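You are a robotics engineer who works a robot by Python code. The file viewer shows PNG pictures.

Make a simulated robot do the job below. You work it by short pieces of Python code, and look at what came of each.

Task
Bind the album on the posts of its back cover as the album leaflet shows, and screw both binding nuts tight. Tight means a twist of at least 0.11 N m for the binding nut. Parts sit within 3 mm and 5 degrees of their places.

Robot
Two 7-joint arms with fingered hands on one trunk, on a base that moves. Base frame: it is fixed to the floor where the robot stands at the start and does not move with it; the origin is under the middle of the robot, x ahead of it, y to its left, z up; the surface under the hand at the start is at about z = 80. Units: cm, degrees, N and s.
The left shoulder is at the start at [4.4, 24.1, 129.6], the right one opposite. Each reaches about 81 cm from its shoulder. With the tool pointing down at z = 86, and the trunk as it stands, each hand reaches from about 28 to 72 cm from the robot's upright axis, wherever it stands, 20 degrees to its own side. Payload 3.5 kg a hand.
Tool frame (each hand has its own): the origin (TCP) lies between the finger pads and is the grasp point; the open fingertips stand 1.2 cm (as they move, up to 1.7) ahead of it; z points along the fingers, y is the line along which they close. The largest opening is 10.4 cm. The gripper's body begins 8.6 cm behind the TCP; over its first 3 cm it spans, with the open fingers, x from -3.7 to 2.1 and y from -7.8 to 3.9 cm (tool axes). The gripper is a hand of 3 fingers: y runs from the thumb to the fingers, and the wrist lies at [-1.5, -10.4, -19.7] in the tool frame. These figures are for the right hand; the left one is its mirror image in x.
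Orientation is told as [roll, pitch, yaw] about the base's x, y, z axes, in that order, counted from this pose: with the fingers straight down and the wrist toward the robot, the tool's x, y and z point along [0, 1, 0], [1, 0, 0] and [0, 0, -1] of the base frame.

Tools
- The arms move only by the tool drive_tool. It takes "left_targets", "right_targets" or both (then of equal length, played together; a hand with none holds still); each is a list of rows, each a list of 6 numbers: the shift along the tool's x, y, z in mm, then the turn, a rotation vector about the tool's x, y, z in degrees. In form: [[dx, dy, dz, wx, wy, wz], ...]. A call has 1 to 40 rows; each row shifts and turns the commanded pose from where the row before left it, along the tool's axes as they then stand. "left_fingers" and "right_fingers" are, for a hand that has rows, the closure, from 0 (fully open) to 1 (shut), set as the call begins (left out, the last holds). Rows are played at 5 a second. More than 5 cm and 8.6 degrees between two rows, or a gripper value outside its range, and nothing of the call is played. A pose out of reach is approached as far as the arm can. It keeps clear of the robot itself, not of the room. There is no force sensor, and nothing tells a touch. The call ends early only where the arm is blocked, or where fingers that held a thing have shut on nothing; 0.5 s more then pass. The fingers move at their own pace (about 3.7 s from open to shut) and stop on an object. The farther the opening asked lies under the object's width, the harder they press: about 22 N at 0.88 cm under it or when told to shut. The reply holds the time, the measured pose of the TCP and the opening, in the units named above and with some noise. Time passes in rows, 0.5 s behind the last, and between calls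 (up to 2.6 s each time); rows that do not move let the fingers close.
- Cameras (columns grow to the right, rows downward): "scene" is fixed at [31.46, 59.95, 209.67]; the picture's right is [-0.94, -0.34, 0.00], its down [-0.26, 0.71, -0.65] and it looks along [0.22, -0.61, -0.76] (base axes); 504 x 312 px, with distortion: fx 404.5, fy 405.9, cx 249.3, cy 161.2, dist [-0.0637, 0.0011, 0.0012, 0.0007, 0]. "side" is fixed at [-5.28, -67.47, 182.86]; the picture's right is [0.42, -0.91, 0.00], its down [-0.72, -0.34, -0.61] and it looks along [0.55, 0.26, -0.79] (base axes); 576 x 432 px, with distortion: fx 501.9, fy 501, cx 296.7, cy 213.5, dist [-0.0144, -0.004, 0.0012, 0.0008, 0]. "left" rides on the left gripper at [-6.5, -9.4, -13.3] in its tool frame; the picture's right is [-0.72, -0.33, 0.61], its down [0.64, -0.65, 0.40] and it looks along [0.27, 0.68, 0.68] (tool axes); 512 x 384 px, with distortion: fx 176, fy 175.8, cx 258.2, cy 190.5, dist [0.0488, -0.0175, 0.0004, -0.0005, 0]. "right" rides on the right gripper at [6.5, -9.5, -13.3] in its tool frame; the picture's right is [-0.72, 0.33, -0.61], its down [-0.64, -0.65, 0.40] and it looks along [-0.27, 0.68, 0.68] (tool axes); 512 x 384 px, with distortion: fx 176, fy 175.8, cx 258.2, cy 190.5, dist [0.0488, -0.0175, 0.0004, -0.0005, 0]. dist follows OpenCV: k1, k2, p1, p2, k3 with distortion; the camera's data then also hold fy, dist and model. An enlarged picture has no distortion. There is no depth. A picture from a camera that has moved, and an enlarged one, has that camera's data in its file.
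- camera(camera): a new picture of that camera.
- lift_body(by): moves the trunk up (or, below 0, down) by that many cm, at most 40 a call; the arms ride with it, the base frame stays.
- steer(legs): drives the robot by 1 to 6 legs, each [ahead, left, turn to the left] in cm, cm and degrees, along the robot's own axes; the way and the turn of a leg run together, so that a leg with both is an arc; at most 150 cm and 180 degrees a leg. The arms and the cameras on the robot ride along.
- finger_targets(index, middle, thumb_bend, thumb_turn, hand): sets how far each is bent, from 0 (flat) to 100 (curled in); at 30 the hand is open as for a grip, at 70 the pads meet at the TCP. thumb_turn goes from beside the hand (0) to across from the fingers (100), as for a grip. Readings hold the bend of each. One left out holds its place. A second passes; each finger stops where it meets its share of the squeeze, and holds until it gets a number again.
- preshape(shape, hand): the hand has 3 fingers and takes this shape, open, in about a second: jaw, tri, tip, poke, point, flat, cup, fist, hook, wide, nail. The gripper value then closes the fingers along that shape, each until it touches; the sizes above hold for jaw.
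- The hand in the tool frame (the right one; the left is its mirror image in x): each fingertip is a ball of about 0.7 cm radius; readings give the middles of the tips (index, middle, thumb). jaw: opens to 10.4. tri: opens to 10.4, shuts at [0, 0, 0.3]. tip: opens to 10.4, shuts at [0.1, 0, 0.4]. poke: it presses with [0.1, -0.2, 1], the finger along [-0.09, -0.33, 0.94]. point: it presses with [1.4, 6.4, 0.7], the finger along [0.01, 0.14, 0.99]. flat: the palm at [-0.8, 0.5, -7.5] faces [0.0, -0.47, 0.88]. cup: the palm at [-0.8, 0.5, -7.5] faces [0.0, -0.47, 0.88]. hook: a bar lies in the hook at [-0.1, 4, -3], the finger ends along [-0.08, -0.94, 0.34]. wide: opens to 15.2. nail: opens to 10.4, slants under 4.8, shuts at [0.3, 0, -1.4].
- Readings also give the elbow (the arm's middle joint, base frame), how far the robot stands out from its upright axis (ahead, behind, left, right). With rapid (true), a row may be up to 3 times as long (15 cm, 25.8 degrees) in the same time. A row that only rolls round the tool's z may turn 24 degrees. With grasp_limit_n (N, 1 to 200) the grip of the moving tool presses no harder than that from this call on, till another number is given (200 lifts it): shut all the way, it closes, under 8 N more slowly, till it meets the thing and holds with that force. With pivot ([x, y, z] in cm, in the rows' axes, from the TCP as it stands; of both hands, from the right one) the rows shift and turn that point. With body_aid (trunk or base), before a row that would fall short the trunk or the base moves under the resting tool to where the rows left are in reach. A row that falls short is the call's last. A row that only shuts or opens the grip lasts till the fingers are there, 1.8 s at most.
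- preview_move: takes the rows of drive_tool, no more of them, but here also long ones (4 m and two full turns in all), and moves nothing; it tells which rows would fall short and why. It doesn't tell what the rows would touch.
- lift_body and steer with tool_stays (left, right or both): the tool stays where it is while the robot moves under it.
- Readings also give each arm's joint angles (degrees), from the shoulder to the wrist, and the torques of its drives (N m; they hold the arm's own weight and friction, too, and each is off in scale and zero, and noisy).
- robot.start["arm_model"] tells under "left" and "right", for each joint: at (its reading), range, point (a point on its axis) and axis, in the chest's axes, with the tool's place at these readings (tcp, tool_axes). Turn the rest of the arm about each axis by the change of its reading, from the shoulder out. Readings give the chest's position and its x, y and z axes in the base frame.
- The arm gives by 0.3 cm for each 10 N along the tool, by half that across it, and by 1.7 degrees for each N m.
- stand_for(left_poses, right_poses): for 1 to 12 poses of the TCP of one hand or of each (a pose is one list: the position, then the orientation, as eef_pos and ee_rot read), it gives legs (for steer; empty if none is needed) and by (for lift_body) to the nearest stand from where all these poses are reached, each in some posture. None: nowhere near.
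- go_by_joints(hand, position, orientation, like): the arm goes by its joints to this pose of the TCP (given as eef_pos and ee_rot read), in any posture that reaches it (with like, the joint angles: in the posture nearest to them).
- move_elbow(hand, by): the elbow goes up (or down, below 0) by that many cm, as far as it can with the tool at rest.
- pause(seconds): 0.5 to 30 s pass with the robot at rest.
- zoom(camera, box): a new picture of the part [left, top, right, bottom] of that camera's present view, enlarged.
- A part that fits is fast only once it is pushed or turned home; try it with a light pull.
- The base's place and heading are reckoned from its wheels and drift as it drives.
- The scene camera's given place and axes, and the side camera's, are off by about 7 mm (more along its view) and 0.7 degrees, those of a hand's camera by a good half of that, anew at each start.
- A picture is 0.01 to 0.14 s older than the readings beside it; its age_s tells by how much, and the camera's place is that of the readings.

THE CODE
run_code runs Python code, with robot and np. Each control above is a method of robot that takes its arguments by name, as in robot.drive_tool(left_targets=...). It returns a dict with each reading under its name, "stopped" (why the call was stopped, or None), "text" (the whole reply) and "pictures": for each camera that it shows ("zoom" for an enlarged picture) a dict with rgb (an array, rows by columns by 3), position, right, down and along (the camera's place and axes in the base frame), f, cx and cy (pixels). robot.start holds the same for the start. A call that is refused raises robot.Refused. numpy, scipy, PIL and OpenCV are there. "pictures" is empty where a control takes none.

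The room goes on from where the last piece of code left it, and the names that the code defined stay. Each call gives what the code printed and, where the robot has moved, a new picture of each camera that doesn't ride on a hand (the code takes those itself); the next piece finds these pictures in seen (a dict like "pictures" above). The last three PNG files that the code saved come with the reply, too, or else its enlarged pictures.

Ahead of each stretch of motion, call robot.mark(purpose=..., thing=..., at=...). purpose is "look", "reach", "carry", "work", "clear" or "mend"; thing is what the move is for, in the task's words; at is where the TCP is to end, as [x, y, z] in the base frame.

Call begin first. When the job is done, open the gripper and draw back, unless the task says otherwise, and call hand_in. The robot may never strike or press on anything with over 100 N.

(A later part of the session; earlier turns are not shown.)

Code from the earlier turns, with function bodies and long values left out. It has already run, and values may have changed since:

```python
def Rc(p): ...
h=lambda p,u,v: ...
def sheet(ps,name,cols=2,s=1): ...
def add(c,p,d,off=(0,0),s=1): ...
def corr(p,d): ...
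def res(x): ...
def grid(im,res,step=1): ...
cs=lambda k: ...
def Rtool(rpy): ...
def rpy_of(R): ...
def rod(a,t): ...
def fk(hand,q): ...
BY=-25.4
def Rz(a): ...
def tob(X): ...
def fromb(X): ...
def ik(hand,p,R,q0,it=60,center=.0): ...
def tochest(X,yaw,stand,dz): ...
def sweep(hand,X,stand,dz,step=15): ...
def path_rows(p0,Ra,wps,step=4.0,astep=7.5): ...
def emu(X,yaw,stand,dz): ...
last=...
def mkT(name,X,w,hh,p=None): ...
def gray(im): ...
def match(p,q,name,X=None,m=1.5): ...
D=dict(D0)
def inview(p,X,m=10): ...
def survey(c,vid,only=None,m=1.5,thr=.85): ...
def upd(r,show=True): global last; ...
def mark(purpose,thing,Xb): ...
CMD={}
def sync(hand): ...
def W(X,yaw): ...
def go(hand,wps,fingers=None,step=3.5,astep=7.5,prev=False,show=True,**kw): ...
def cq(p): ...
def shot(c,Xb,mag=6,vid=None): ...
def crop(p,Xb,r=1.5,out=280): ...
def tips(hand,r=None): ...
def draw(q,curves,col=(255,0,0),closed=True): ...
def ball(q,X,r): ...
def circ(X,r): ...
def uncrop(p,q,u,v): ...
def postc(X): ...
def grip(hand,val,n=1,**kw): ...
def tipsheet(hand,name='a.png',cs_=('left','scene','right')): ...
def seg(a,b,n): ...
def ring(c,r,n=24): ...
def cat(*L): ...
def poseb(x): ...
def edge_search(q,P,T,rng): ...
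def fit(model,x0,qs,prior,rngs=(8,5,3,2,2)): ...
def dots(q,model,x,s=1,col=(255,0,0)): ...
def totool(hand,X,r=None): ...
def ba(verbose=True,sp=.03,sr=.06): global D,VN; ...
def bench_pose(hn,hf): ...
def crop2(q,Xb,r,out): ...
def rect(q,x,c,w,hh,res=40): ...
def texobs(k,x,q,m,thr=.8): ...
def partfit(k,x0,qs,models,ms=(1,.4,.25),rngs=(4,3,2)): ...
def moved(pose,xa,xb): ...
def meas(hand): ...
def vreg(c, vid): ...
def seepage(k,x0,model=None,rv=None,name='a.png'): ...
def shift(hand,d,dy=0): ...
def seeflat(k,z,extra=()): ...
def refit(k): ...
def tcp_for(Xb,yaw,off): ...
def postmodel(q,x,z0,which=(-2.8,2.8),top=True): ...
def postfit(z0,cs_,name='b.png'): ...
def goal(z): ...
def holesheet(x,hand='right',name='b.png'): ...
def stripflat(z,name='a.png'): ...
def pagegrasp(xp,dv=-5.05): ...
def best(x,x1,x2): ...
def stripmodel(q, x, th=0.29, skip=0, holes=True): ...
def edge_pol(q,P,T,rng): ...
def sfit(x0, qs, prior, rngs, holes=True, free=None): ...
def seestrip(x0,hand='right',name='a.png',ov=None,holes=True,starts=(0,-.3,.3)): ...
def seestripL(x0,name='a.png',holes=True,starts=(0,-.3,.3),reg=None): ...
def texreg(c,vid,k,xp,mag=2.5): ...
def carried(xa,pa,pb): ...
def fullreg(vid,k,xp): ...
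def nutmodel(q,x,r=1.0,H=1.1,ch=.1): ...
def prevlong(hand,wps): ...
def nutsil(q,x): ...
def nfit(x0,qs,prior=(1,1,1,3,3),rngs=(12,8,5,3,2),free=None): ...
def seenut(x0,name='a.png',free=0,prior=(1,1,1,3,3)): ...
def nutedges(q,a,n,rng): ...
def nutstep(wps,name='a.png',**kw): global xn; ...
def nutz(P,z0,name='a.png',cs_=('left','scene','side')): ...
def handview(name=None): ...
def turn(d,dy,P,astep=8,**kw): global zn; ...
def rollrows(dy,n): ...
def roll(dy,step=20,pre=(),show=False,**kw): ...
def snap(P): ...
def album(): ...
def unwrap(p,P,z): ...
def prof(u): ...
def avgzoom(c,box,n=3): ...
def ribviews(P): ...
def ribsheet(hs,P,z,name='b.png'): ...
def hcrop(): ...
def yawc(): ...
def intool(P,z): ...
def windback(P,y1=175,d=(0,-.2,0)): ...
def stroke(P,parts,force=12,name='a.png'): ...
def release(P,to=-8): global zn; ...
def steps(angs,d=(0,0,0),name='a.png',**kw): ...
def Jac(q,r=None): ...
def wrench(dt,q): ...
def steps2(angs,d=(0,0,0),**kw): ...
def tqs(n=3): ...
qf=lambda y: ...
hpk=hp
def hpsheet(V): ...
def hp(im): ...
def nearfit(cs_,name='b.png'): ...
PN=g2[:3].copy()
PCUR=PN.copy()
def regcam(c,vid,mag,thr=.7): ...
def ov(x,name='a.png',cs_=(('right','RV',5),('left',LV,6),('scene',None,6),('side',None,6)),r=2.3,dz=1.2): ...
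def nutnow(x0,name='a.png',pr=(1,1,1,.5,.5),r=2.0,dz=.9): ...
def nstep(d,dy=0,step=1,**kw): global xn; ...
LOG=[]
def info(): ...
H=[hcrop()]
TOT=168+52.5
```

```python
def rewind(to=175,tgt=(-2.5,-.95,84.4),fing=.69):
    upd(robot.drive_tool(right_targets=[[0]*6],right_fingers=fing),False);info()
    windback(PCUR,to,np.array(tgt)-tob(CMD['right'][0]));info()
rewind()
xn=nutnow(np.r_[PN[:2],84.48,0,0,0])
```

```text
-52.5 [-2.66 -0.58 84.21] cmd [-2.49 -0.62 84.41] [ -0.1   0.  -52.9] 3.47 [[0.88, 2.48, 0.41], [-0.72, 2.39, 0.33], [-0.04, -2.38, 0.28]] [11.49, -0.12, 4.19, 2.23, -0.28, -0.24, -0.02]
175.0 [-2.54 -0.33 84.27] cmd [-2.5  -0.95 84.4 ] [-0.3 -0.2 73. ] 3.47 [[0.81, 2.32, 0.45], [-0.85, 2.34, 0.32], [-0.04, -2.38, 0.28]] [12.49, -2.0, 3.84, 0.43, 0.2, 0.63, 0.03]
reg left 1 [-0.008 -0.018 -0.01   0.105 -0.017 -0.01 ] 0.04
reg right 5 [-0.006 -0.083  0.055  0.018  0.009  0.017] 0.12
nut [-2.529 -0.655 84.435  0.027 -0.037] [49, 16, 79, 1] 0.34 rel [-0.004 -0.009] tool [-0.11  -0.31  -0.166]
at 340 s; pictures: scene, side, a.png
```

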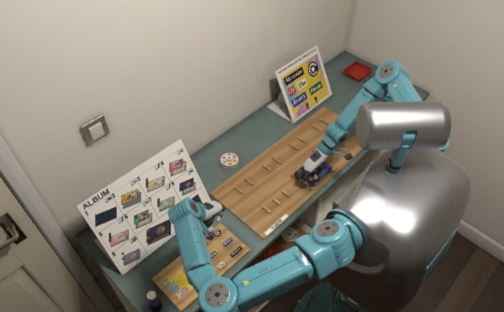

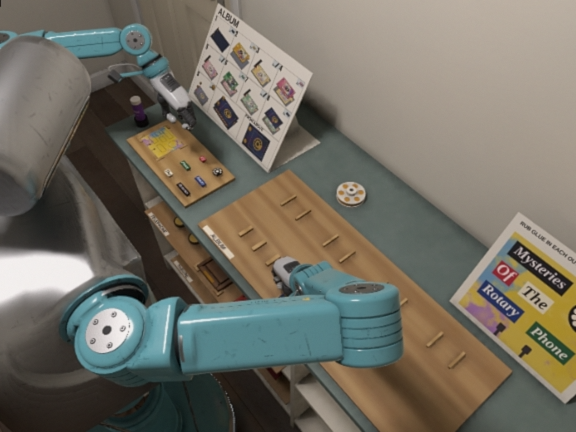

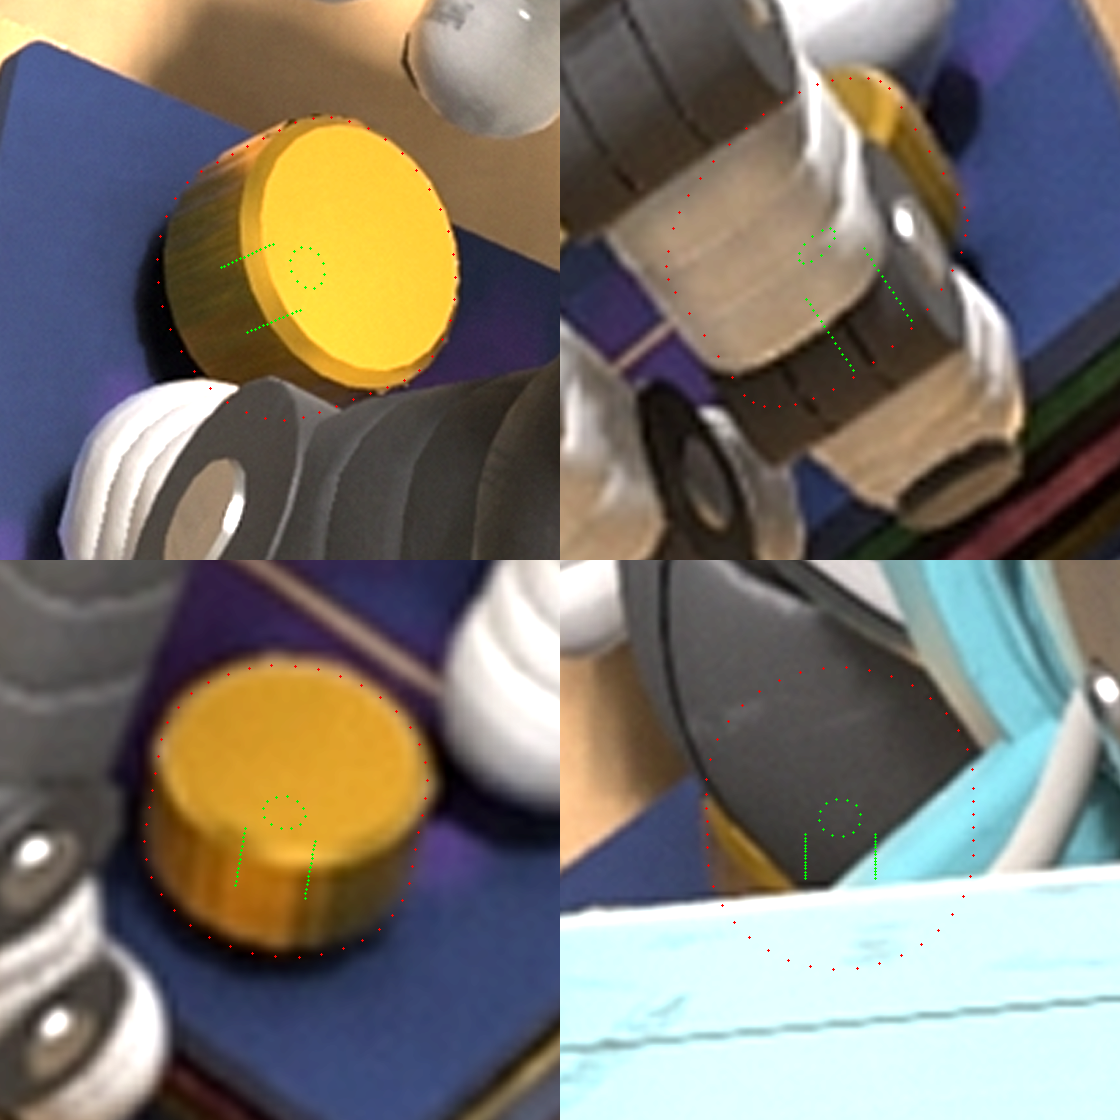

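```python
print(last['text']);print([(round(l['y']),l['q']) for l in LOG])
print([(j['range']) for j in robot.start['arm_model']['right']['joints']] if 'joints' in robot.start['arm_model']['right'] else robot.start['arm_model']['right'])
```

```text
clock: 339.6
left_eef_pos: [66.79, -3.14, 97.88]
left_ee_rot: [0.0, 0.2, -100.8]
left_finger_gap: 2.32
left_shape: nail
left_bend: [71.0, 93.0, 50.0, 100.0]
left_fingertips: [[-0.32, 1.85, -1.26], [0.93, -0.37, -4.69], [-0.28, -2.01, -1.48]]
left_joint angles: [69.5, 74.7, -67.1, 103.0, 111.8, -64.9, -54.4]
left_joint torques: [7.66, 4.53, 6.06, 1.12, 0.82, 0.36, 0.01]
left_elbow: [51.12, 27.28, 118.84]
right_eef_pos: [42.72, -43.44, 84.27]
right_ee_rot: [-0.3, -0.2, 47.6]
right_finger_gap: 3.47
right_shape: tri
right_bend: [58.0, 58.0, 56.0, 100.0]
right_fingertips: [[0.81, 2.32, 0.45], [-0.85, 2.34, 0.32], [-0.04, -2.38, 0.28]]
right_joint angles: [108.3, 39.4, -146.6, 112.9, 73.4, -4.4, 4.5]
right_joint torques: [12.49, -2.0, 3.84, 0.43, 0.2, 0.63, 0.03]
right_elbow: [22.4, -63.62, 125.15]
right hand out of reach, approached as far as the arm can: row 6 (row 6: joint 3 at its end (1 is at the shoulder); short by 0.0 cm and 6.0 degrees)
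right joints allow a turn about the tool's z of: [0.0, 0.0]
trunk travel left (down, up): [-32.2, 43.2]
robot x, y, heading: [14.12, -12.67, -26.2]
stands out: [47.6, 24.0, 59.0, 49.6]
chest position: [17.53, -14.47, 122.73]
chest axes: [[0.8915, -0.4393, -0.1108], [0.442, 0.897, 0.0], [0.0994, -0.049, 0.9938]]
[(111, [77.5, 46.4, -99.4, 97.3, 111.9, -53.6, -75.7]), (0, [52.8, 46.2, -84.7, 128.5, 13.2, -82.9, 84.4]), (-52, [63.9, 27.6, -93.6, 115.8, 31.6, -115.1, 137.8]), (-52, [63.9, 27.6, -93.7, 115.8, 32.1, -115.0, 137.6]), (175, [108.3, 39.4, -146.6, 112.9, 73.4, -4.4, 4.5])]
{'at': [5.87, 144.5, -43.87, 129.76, 54.57, 3.79, 71.44], 'range': [[-66.0, 170.0], [-23.0, 147.0], [-147.0, 147.0], [2.0, 144.0], [-164.0, 164.0], [-115.0, 115.0], [-172.0, 172.0]], 'point': [[2.0, -17.35, 0.0], [2.0, -24.05, 0.0], [1.25, -29.31, 7.33], [1.67, -43.19, 23.49], [8.54, -46.06, 17.82], [20.59, -47.24, 3.26], [24.18, -47.24, -0.9]], 'axis': [[0.0, -1.0, 0.0], [-0.9948, 0.0, -0.1023], [-0.0833, -0.5807, 0.8098], [0.6466, 0.5869, 0.4873], [0.6362, -0.0623, -0.769], [0.7178, -0.3176, 0.6196], [0.6535, 0.0003, -0.7569]], 'slides': [False, False, False, False, False, False, False], 'tcp': [32.32, -45.73, -15.72], 'tool_axes': [[-0.0007, 1.0, -0.0002], [0.9978, 0.0007, 0.0664], [0.0664, -0.0001, -0.9978]]}
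at 340 s; pictures: none, as the robot has not moved
```

```python
upd(robot.move_elbow(hand='right',by=-11));print([l for l in last['text'].split('\n') if 'allow' in l or 'elbow' in l or 'reach' in l])
CMD['right']=W([-2.49,-.62,84.41],last['right_ee_rot'][2]-BY+.2)
print(robot.preview_move(right_targets=rollrows(180-yawc(),5))['text'].split('\n')[0])
```

```text
left b [ 1.92  46.416 97.87 ] [  0.    0.2 -75.4] gap 2.32 q [69.4, 74.7, -67.1, 102.9, 111.8, -64.8, -54.5] elb [-25.  67. 119.]
right b [-2.578 -0.343 84.23 ] [ 0.  0. 73.] gap 3.47 q [72.5, 55.1, -98.0, 112.7, 77.3, -34.8, -18.6] elb [-19. -32. 114.]
t 341.3 stopped None [14.12, -12.67, -26.2] [17.53, -14.46, 122.79]
['left_elbow: [51.12, 27.28, 118.84]', 'right_elbow: [14.56, -65.41, 114.07]']
every row is in reach
at 341 s; pictures: scene, side
```

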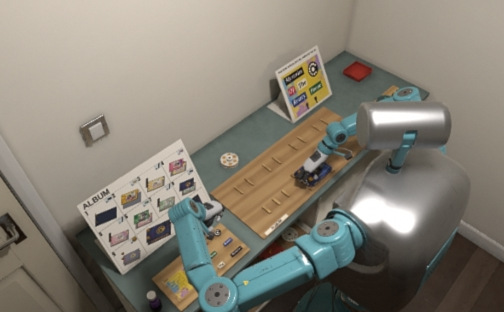

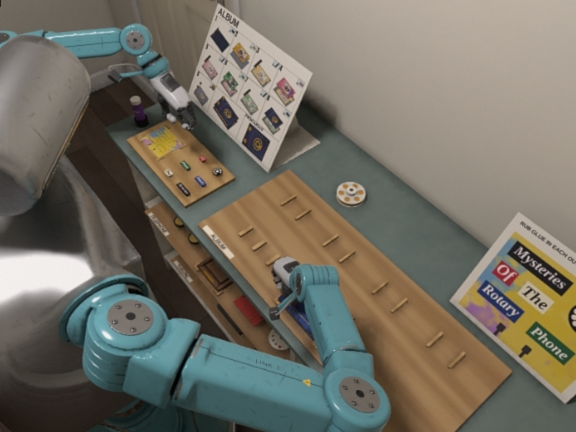

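```python
def pv(rows): return robot.preview_move(right_targets=[list(map(float,r)) for r in rows])['text'].split('\n')[0][:230]
for top in(185,195,205):
    print(top,pv(rollrows(top-yawc(),6)))
for bot in(-45,-37,-30,-20):
    print(bot,pv(rollrows(190-yawc(),6)+rollrows(bot-190,20)+rollrows(190-bot,11)))
```

```text
185 every row is in reach
195 every row is in reach
205 every row is in reach
-45 every row is in reach
-37 every row is in reach
-30 every row is in reach
-20 every row is in reach
at 341 s; pictures: scene, side
```

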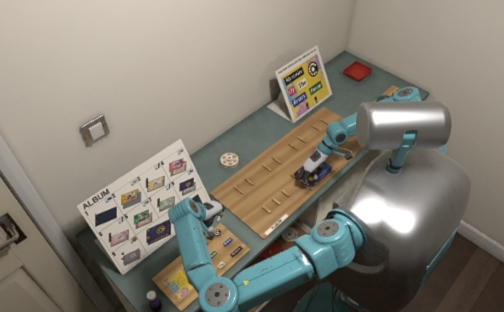

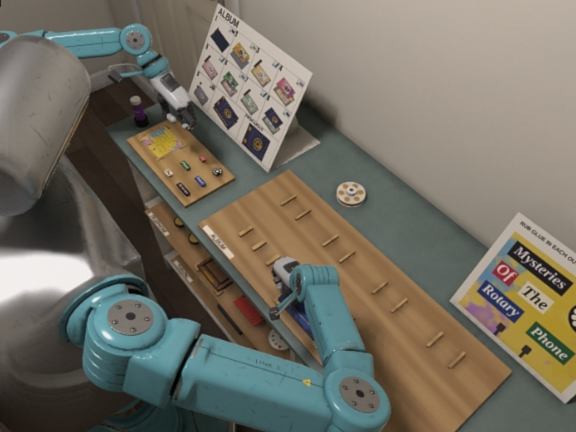

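```python
windback(PCUR,190,np.array([-2.5,-.92,84.4])-tob(CMD['right'][0]));info();print(last['right_joint angles'])
xn=nutnow(np.r_[PN[:2],84.48,0,0,0])
```

```text
-170.0 [-2.49 -0.58 84.29] cmd [-2.5  -0.92 84.4 ] [  0.   -0.2 190.1] 3.47 [[0.81, 2.32, 0.45], [-0.85, 2.34, 0.32], [-0.04, -2.38, 0.28]] [14.4, -0.98, 4.22, 0.6, 0.31, -0.38, 0.09]
[79.8, 21.9, -100.6, 77.7, 104.9, -96.5, -134.8]
reg left 3 [-0.01  -0.02  -0.017  0.089 -0.018 -0.024] 0.6
reg right 9 [-0.01   0.19  -0.001 -0.198 -0.     0.04 ] 0.11
nut [-2.56  -0.654 84.486  0.041  0.062] [55, 91, 92, 1] 0.58 rel [-0.035 -0.008] tool [ 0.063  0.084 -0.195]
at 343 s; pictures: scene, side, a.png
```

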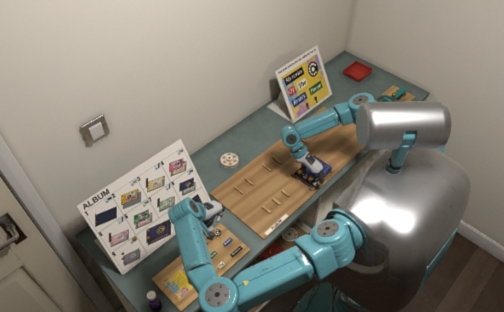

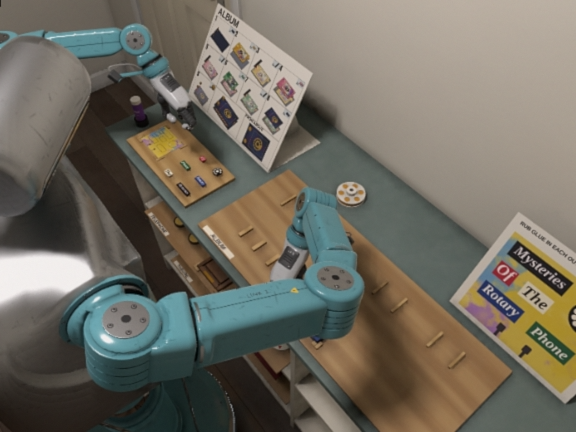

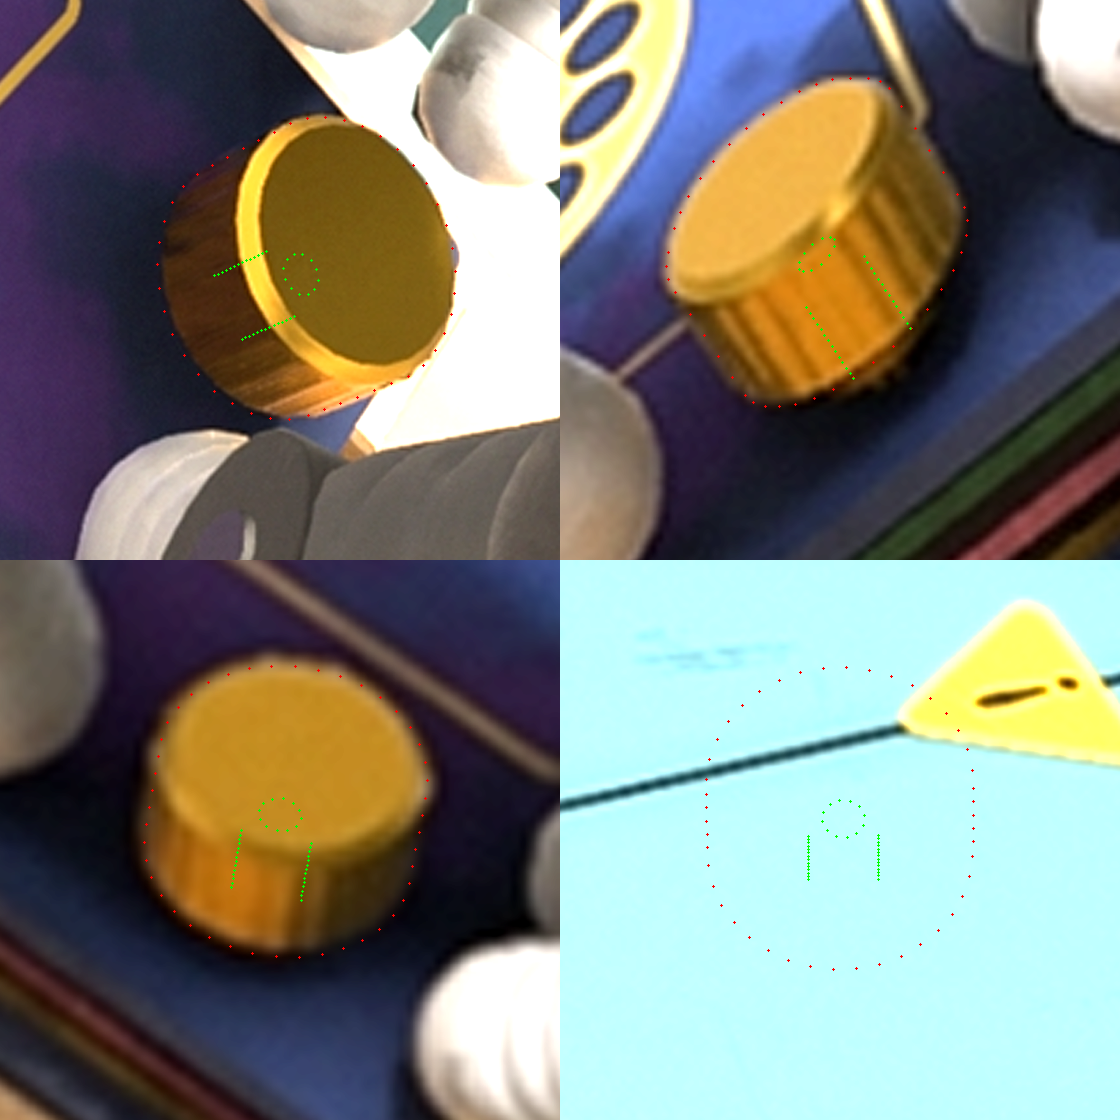

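```python
def yawc(): return (shift('right',[0,0,0])[1][2]+110)%360-110
def stroke2(z,force=12,bot=-37.5):
    global TOT
    y0=yawc()
    upd(robot.drive_tool(right_targets=[[0]*6],right_fingers=1.,grasp_limit_n=force),False);info();H=[hcrop()]
    go('right',[([-2.48,-.9,z],182,1),([-2.46,-.87,z-.01],111,1),([-2.42,-.8,z-.02],55,1),([-2.38,-.68,z-.03],0,1),([-2.34,-.64,z-.03],bot,1)],astep=8.4,show=False);info();H.append(hcrop())
    TOT+=y0-bot;print('TOT',TOT,last['right_joint angles'],[l for l in last['text'].split('\n') if 'reach' in l])
    sheet(H+[hpk(h,(40,80,190,280),1.9) for h in H],'b.png',4)
    print(pv(rollrows(182-bot,10)+rollrows(8,1)))
stroke2(84.3)
```

```text
190.0 [-2.58 -0.65 84.14] cmd [-2.5  -0.92 84.4 ] [  0.1  -0.1 190. ] 1.2 [[0.91, 1.11, 0.43], [-0.81, 0.98, 0.39], [0.15, -1.48, 0.26]] [14.3, -0.97, 4.44, 0.45, 0.32, -0.51, 0.1]
-37.5 [-2.55 -0.63 84.1 ] cmd [-2.34 -0.64 84.27] [  0.   -0.1 -37.8] 1.08 [[0.91, 1.11, 0.43], [-0.77, 1.03, 0.33], [0.08, -1.48, 0.17]] [9.36, -1.28, 4.08, 4.37, -0.45, 0.23, 0.14]
TOT 448.0 [43.0, 30.6, -72.9, 121.0, 8.4, -113.4, 105.2] []
every row is in reach
at 351 s; pictures: scene, side, b.png
```

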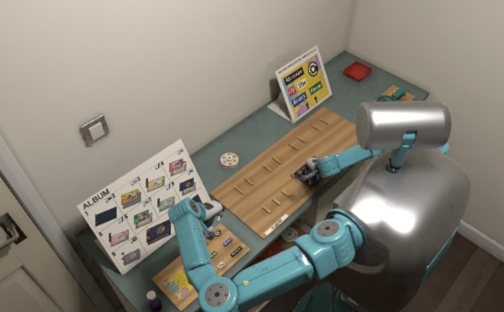

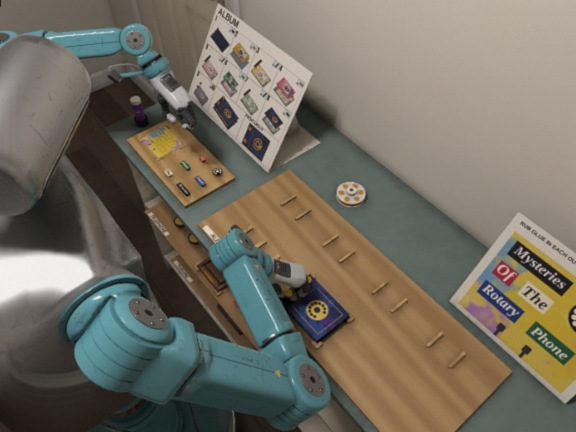

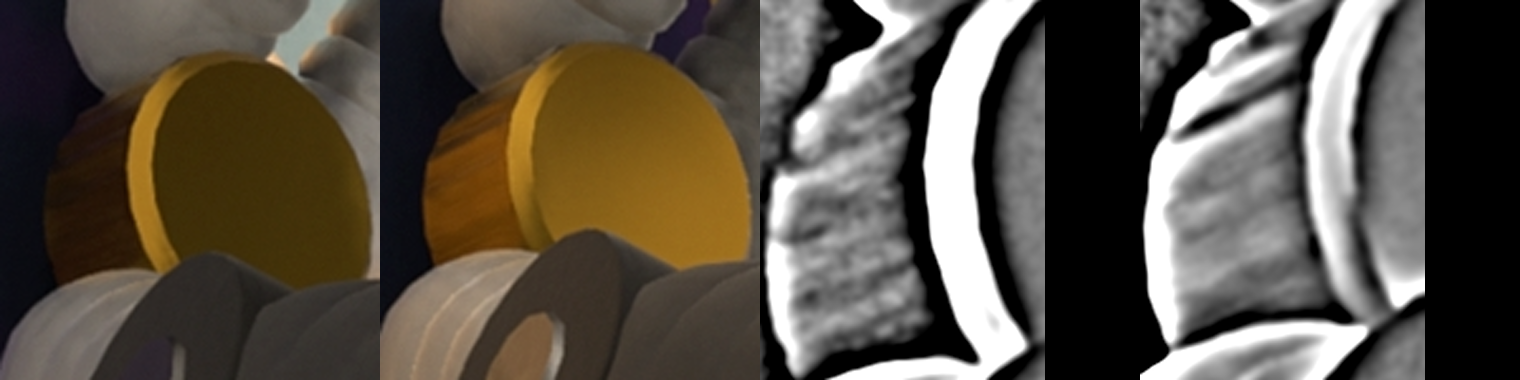

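```python
def cycle(z,zw,**kw):
    global xn
    rewind(190,(-2.5,-.92,zw))
    if abs(((last['right_ee_rot'][2]-BY)-190+180)%360-180)>2: print(last['text']);return False
    xn=nutnow(np.r_[PN[:2],xn[2]-.05,0,0,0])
    if np.linalg.norm(totool('right',fromb(xn[:3]))[:2])>.3: print('off');return False
    stroke2(z,**kw);return True
cycle(84.3,84.38)
```

```text
-37.5 [-2.48 -0.41 84.23] cmd [-2.34 -0.64 84.27] [  0.   -0.1 -37.6] 3.39 [[0.91, 2.32, 0.38], [-0.85, 2.51, 0.29], [-0.02, -2.35, 0.29]] [9.32, 0.54, 3.49, 3.39, -0.47, -0.02, 0.02]
190.0 [-2.74 -0.74 84.32] cmd [-2.5  -0.92 84.38] [ -0.3  -0.2 189.9] 3.37 [[0.91, 2.32, 0.38], [-0.9, 2.27, 0.42], [-0.02, -2.35, 0.29]] [14.55, -1.08, 4.08, 0.94, 0.31, -0.29, 0.07]
reg left 3 [-0.01  -0.015 -0.014  0.082 -0.015 -0.022] 2.33
reg right 9 [ 0.026  0.114 -0.035 -0.113  0.025  0.026] 0.21
nut [-2.569 -0.635 84.394  0.069  0.166] [47, 78, 81, 0] 0.49 rel [-0.044  0.012] tool [-0.076 -0.19  -0.074]
190.0 [-2.76 -0.75 84.27] cmd [-2.5  -0.92 84.38] [ -0.1   0.1 189.8] 1.09 [[0.96, 0.77, 0.49], [-0.9, 0.98, 0.2], [0.12, -1.54, 0.31]] [13.02, -2.47, 4.6, 1.66, 1.19, -0.31, -0.06]
-37.5 [-2.45 -0.49 84.1 ] cmd [-2.34 -0.64 84.27] [  0.4  -0.1 -37.8] 1.07 [[0.84, 0.79, 0.38], [-0.88, 1.15, 0.38], [0.09, -1.56, 0.17]] [7.75, -0.92, 2.91, 4.16, 0.36, 0.01, -0.01]
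TOT 675.5 [46.1, 31.3, -76.3, 121.1, 10.7, -112.8, 108.6] []
every row is in reach
at 364 s; pictures: scene, side, a.png, b.png
```

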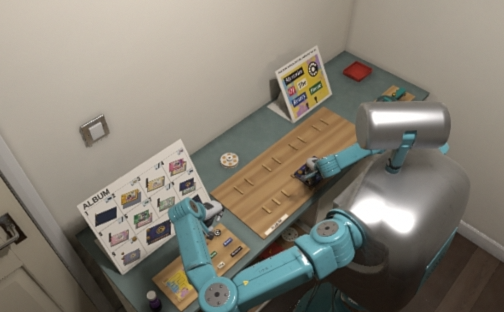

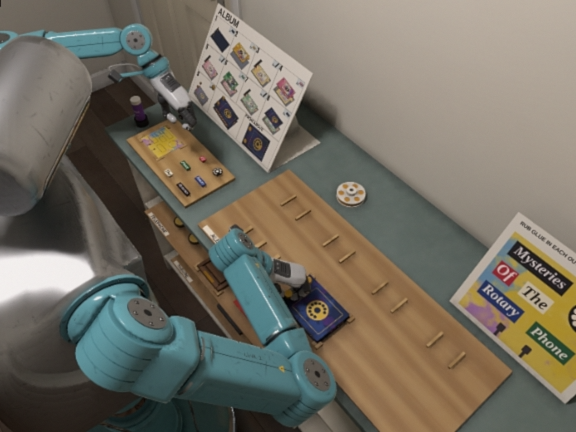

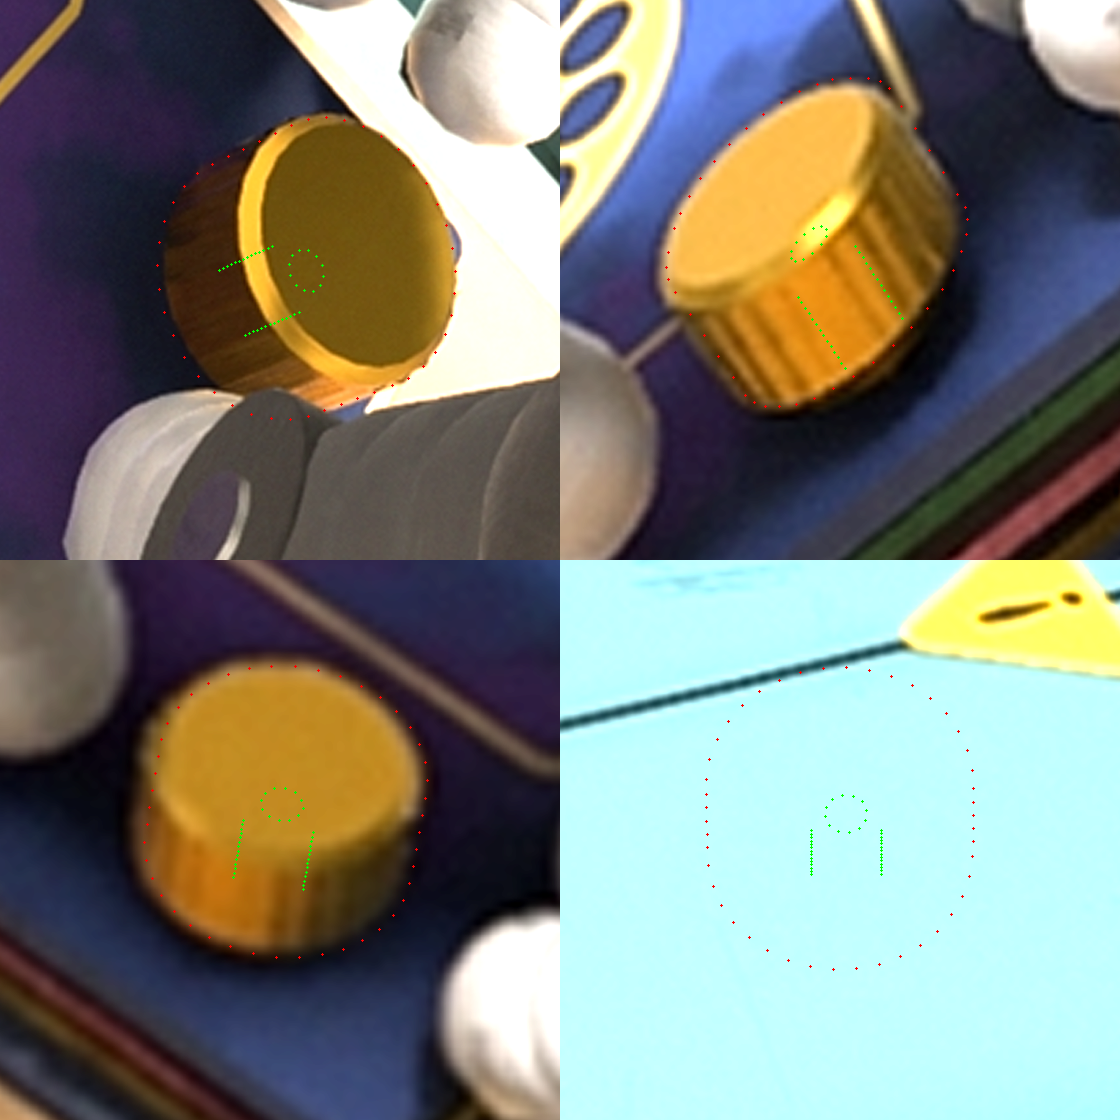

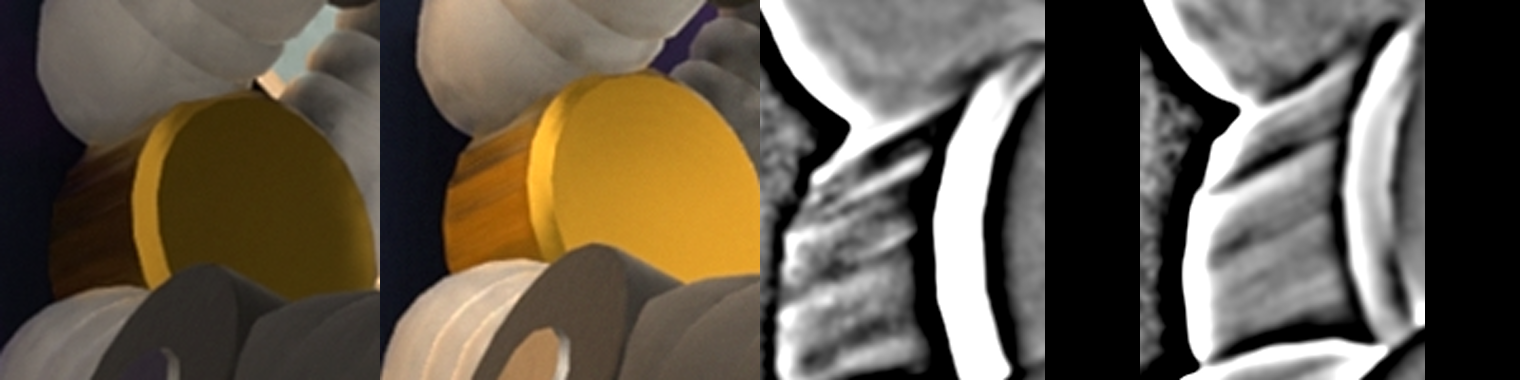

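```python
def cycle(z,zw,u=-2.37,v=-.9,**kw):
    global xn
    rewind(190,(u,v,zw))
    if abs(((last['right_ee_rot'][2]-BY)-190+180)%360-180)>2: print(last['text']);return False
    xn=nutnow(np.r_[PN[:2],xn[2]-.05,0,0,0])
    if np.linalg.norm(totool('right',fromb(xn[:3]))[:2])>.3: print('off');return False
    stroke2(z,**kw);return True
def stroke2(z,force=12,bot=-37.5):
    global TOT
    y0=yawc();c=tob(CMD['right'][0])
    upd(robot.drive_tool(right_targets=[[0]*6],right_fingers=1.,grasp_limit_n=force),False);info();H=[hcrop()]
    go('right',[([c[0],c[1]+.02,z],182,1),([c[0],c[1]+.04,z-.01],111,1),([-2.36,-.8,z-.02],55,1),([-2.33,-.7,z-.03],0,1),([-2.3,-.68,z-.03],bot,1)],astep=8.4,show=False);info();H.append(hcrop())
    TOT+=y0-bot;print('TOT',TOT,last['right_joint angles'],[l for l in last['text'].split('\n') if 'reach' in l])
    sheet(H+[hpk(h,(40,80,190,280),1.9) for h in H],'b.png',4)
    print(pv(rollrows(182-bot,10)+rollrows(8,1)))
cycle(84.25,84.3)
```

```text
-37.5 [-2.52 -0.53 84.07] cmd [-2.34 -0.64 84.27] [  0.2   0.  -37.6] 3.09 [[0.88, 2.34, 0.39], [-0.94, 2.44, 0.4], [0.02, -2.37, 0.26]] [10.11, 0.55, 3.72, 2.79, -0.39, 0.01, -0.01]
190.0 [-2.41 -0.91 84.22] cmd [-2.37 -0.9  84.3 ] [  0.   0. 190.] 3.09 [[0.88, 2.34, 0.39], [-0.92, 2.29, 0.41], [0.02, -2.37, 0.26]] [13.85, -0.93, 4.44, 0.58, 0.49, -0.4, 0.02]
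reg left 3 [-0.007 -0.013 -0.016  0.078 -0.002 -0.005] 2.15
reg right 9 [ 0.019  0.065  0.034 -0.348  0.032  0.073] 0.24
nut [-2.578 -0.608 84.369  0.199  0.031] [55, 89, 91, 0] 0.5 rel [-0.053  0.039] tool [-0.322  0.113 -0.149]
off
at 370 s; pictures: scene, side, a.png
```

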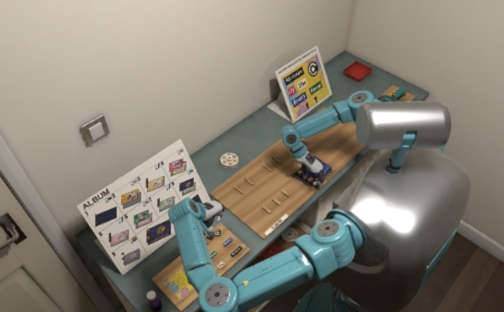

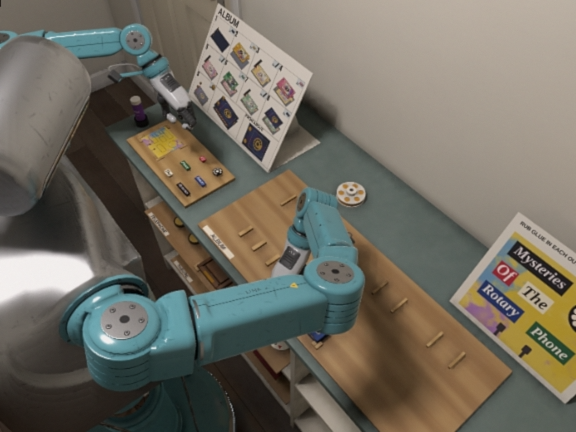

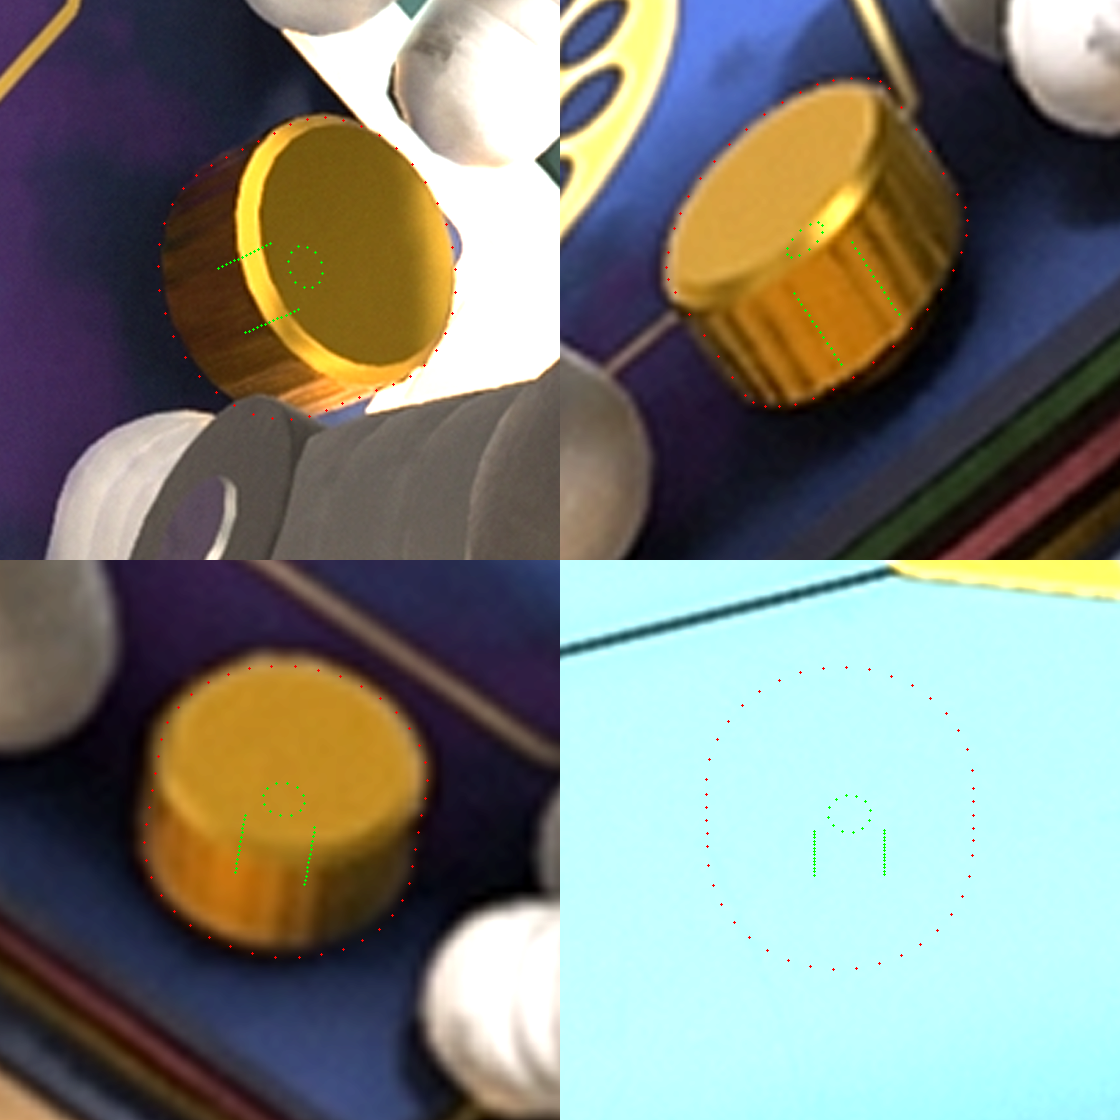

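```python
s0=robot.start;p0=s0['pictures']['right'];Rt0=Rtool(s0['right_ee_rot'])
Ct=(np.array(p0['position'])-s0['right_eef_pos'])@Rt0;Rct=Rt0.T@Rc(p0);print(Ct,Rct.T)
def truetool(Xb):
    p=shot('right',Xb,5,'RV');q0=corr(p,D['right']);q1=cq(p)
    X=q0['position']+Rc(q0)@Rc(q1).T@(fromb(Xb)-q1['position'])
    return Ct+Rct@Rc(p).T@(X-np.array(p['position']))
print(truetool(xn[:3]))
```

```text
[  6.617  -9.628 -13.28 ] [[-0.72   0.325 -0.613]
 [-0.64  -0.653  0.405]
 [-0.269  0.684  0.679]]
[ 0.007 -0.09  -0.207]
at 370 s; pictures: 2234_zoom.png
```

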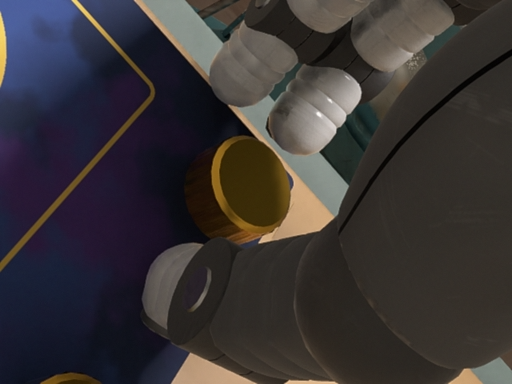

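```python
Ct=np.array([6.5,-9.5,-13.3])
def cycle(z,zw,u=-2.37,v=-.86,dostroke=True,**kw):
    global xn
    rewind(190,(u,v,zw))
    if abs(((last['right_ee_rot'][2]-BY)-190+180)%360-180)>2: print(last['text']);return False
    xn=nutnow(np.r_[PN[:2],xn[2]-.05,0,0,0]);tt=truetool(xn[:3]);print('true tool',tt)
    if np.linalg.norm(tt[:2])>.3: print('off');return False
    if dostroke: stroke2(z,**kw)
    return True
stroke2(84.25)
cycle(84.2,84.26)
```

```text
190.0 [-2.47 -0.67 84.24] cmd [-2.37 -0.9  84.3 ] [ -0.1   0.  189.9] 0.93 [[0.95, 0.94, 0.4], [-0.96, 1.22, 0.41], [0.09, -1.46, 0.35]] [13.8, -1.32, 4.34, 1.08, 0.74, -0.74, 0.06]
-37.5 [-2.41 -0.51 84.17] cmd [-2.3  -0.68 84.22] [  0.2   0.2 -37.8] 0.68 [[0.98, 0.98, 0.41], [-0.96, 1.24, 0.39], [-0.09, -1.23, 0.24]] [9.75, 0.33, 3.67, 2.75, -0.62, -0.3, -0.04]
TOT 903.0 [48.6, 31.6, -78.8, 121.0, 13.3, -112.4, 111.1] []
every row is in reach
-37.5 [-2.41 -0.54 84.18] cmd [-2.3  -0.68 84.22] [  0.2   0.1 -37.7] 2.88 [[0.94, 2.29, 0.41], [-0.89, 2.35, 0.39], [0.01, -2.35, 0.37]] [9.65, -0.02, 3.71, 3.19, -0.47, -0.07, 0.04]
190.0 [-2.67 -0.72 84.26] cmd [-2.37 -0.86 84.26] [ -0.4   0.  189.8] 3.25 [[0.94, 2.29, 0.41], [-0.87, 2.37, 0.34], [-0.01, -2.39, 0.33]] [14.41, -1.11, 4.2, 0.37, 0.36, -0.34, 0.11]
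reg left 3 [ 0.    -0.019 -0.014  0.129  0.01   0.015] 0.52
reg right 8 [-0.007  0.023 -0.043 -0.301  0.024  0.251] 0.2
nut [-2.556 -0.656 84.328  0.182  0.016] [53, 83, 85, 0] 0.6 rel [-0.031 -0.009] tool [-0.042 -0.119 -0.068]
true tool [ 0.042 -0.119 -0.219]
190.0 [-2.65 -0.72 84.24] cmd [-2.37 -0.86 84.26] [  0.    0.1 189.6] 0.73 [[0.91, 0.87, 0.41], [-0.77, 0.94, 0.35], [0.16, -1.42, 0.29]] [14.21, -0.33, 4.49, 1.47, 0.84, -0.58, 0.11]
-37.5 [-2.5  -0.7  84.22] cmd [-2.3  -0.68 84.17] [  0.3   0.1 -37.8] 0.74 [[0.96, 0.98, 0.39], [-0.93, 1.13, 0.36], [0.09, -1.29, 0.29]] [8.46, -0.52, 3.4, 3.84, 0.08, -0.42, -0.02]
TOT 1130.5 [49.4, 32.1, -79.7, 121.4, 14.0, -112.3, 111.8] []
every row is in reach
at 390 s; pictures: scene, side, a.png, b.png
```

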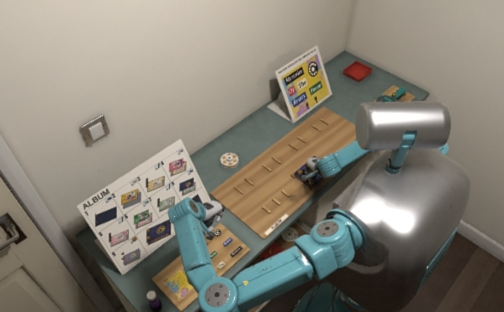

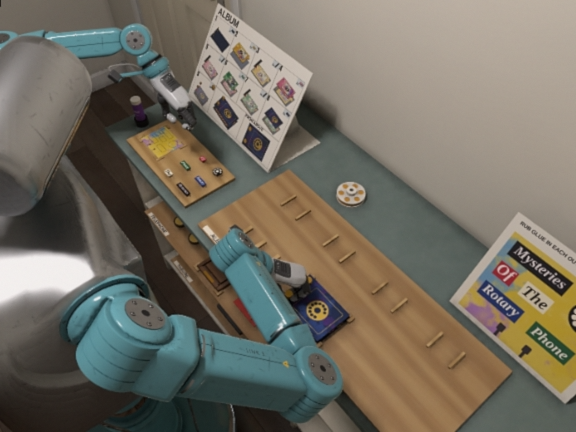

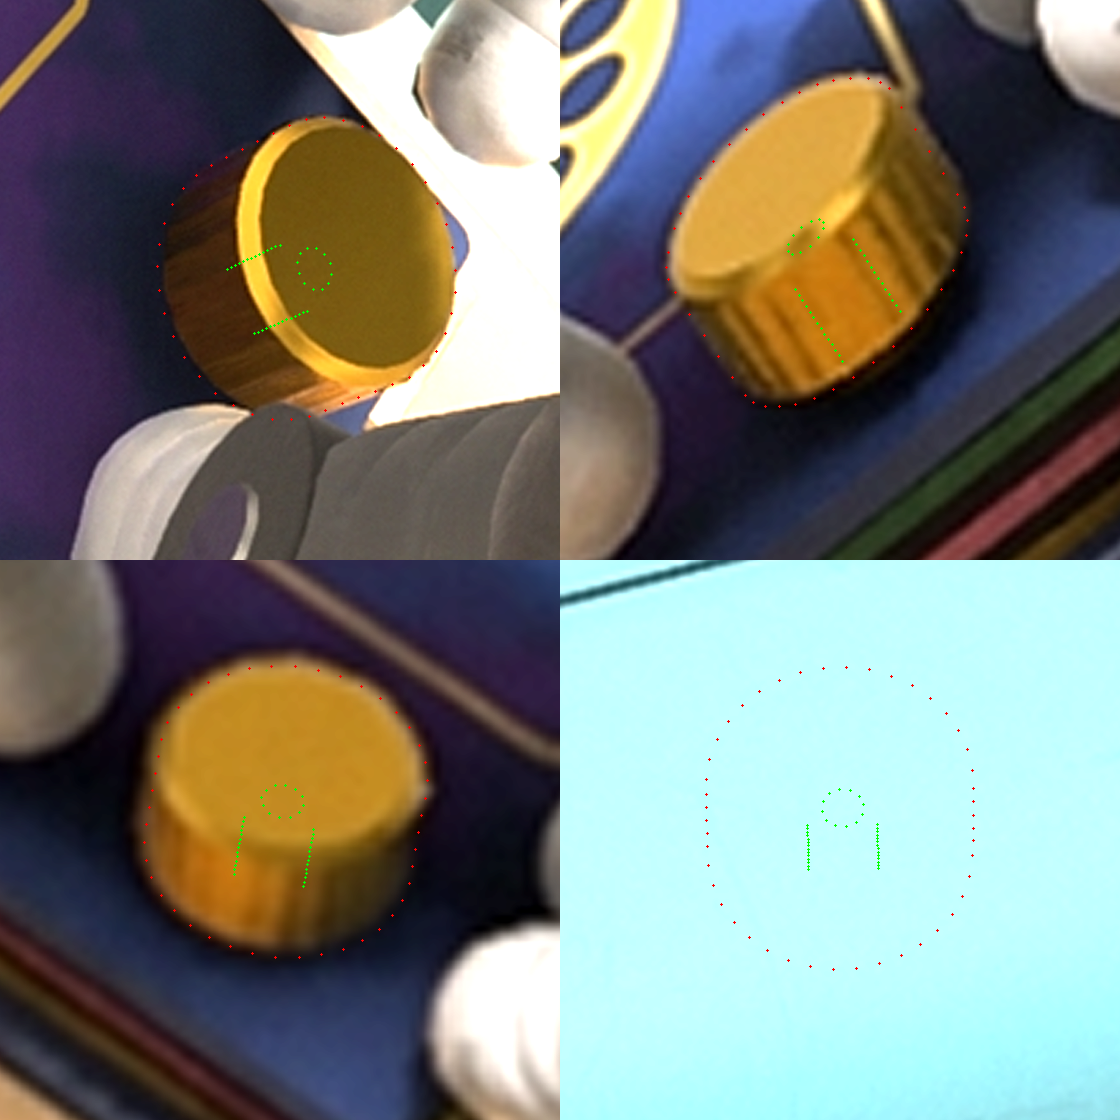

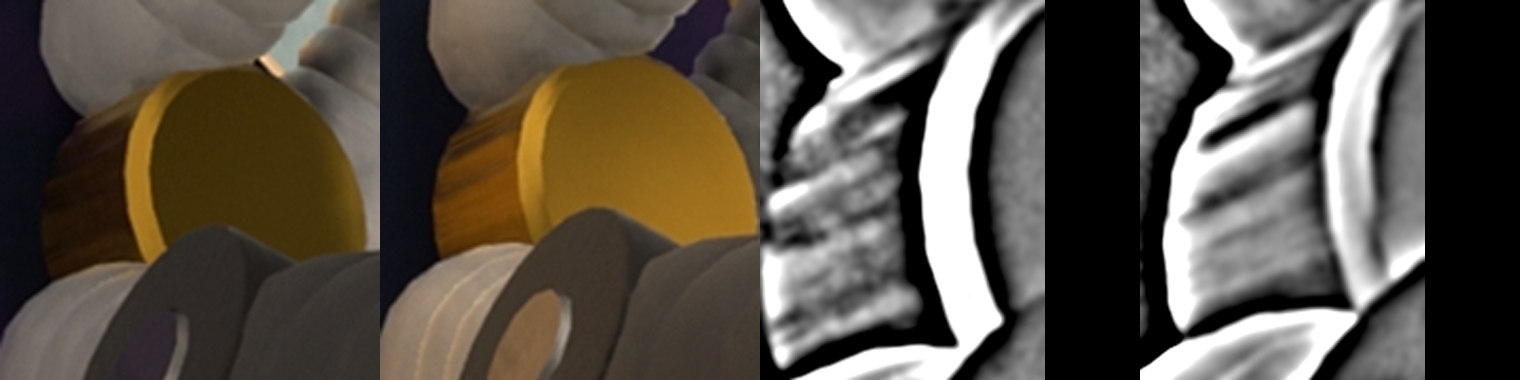

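```python
cycle(84.15,84.2,u=-2.3,dostroke=False)
```

```text
-37.5 [-2.55 -0.7  84.23] cmd [-2.3  -0.68 84.17] [  0.1   0.1 -37.6] 3.31 [[0.84, 2.31, 0.47], [-0.85, 2.33, 0.38], [0.02, -2.37, 0.27]] [9.77, 0.13, 3.97, 3.09, -0.45, -0.08, 0.05]
190.0 [-2.49 -0.74 84.2 ] cmd [-2.3  -0.86 84.2 ] [ -0.1   0.  189.9] 3.35 [[0.97, 2.31, 0.35], [-0.85, 2.33, 0.38], [0.02, -2.37, 0.27]] [13.82, -1.2, 4.28, 0.34, 0.31, -0.36, 0.08]
reg left 3 [-0.012 -0.031 -0.011  0.089 -0.029 -0.013] 0.18
reg right 9 [ 0.091  0.165 -0.096 -0.062  0.021  0.031] 0.21
nut [-2.544 -0.663 84.285  0.316  0.037] [48, 85, 91, 0] 0.64 rel [-0.019 -0.016] tool [-0.089  0.041 -0.085]
true tool [-0.014  0.016 -0.148]
at 395 s; pictures: scene, side, a.png
```

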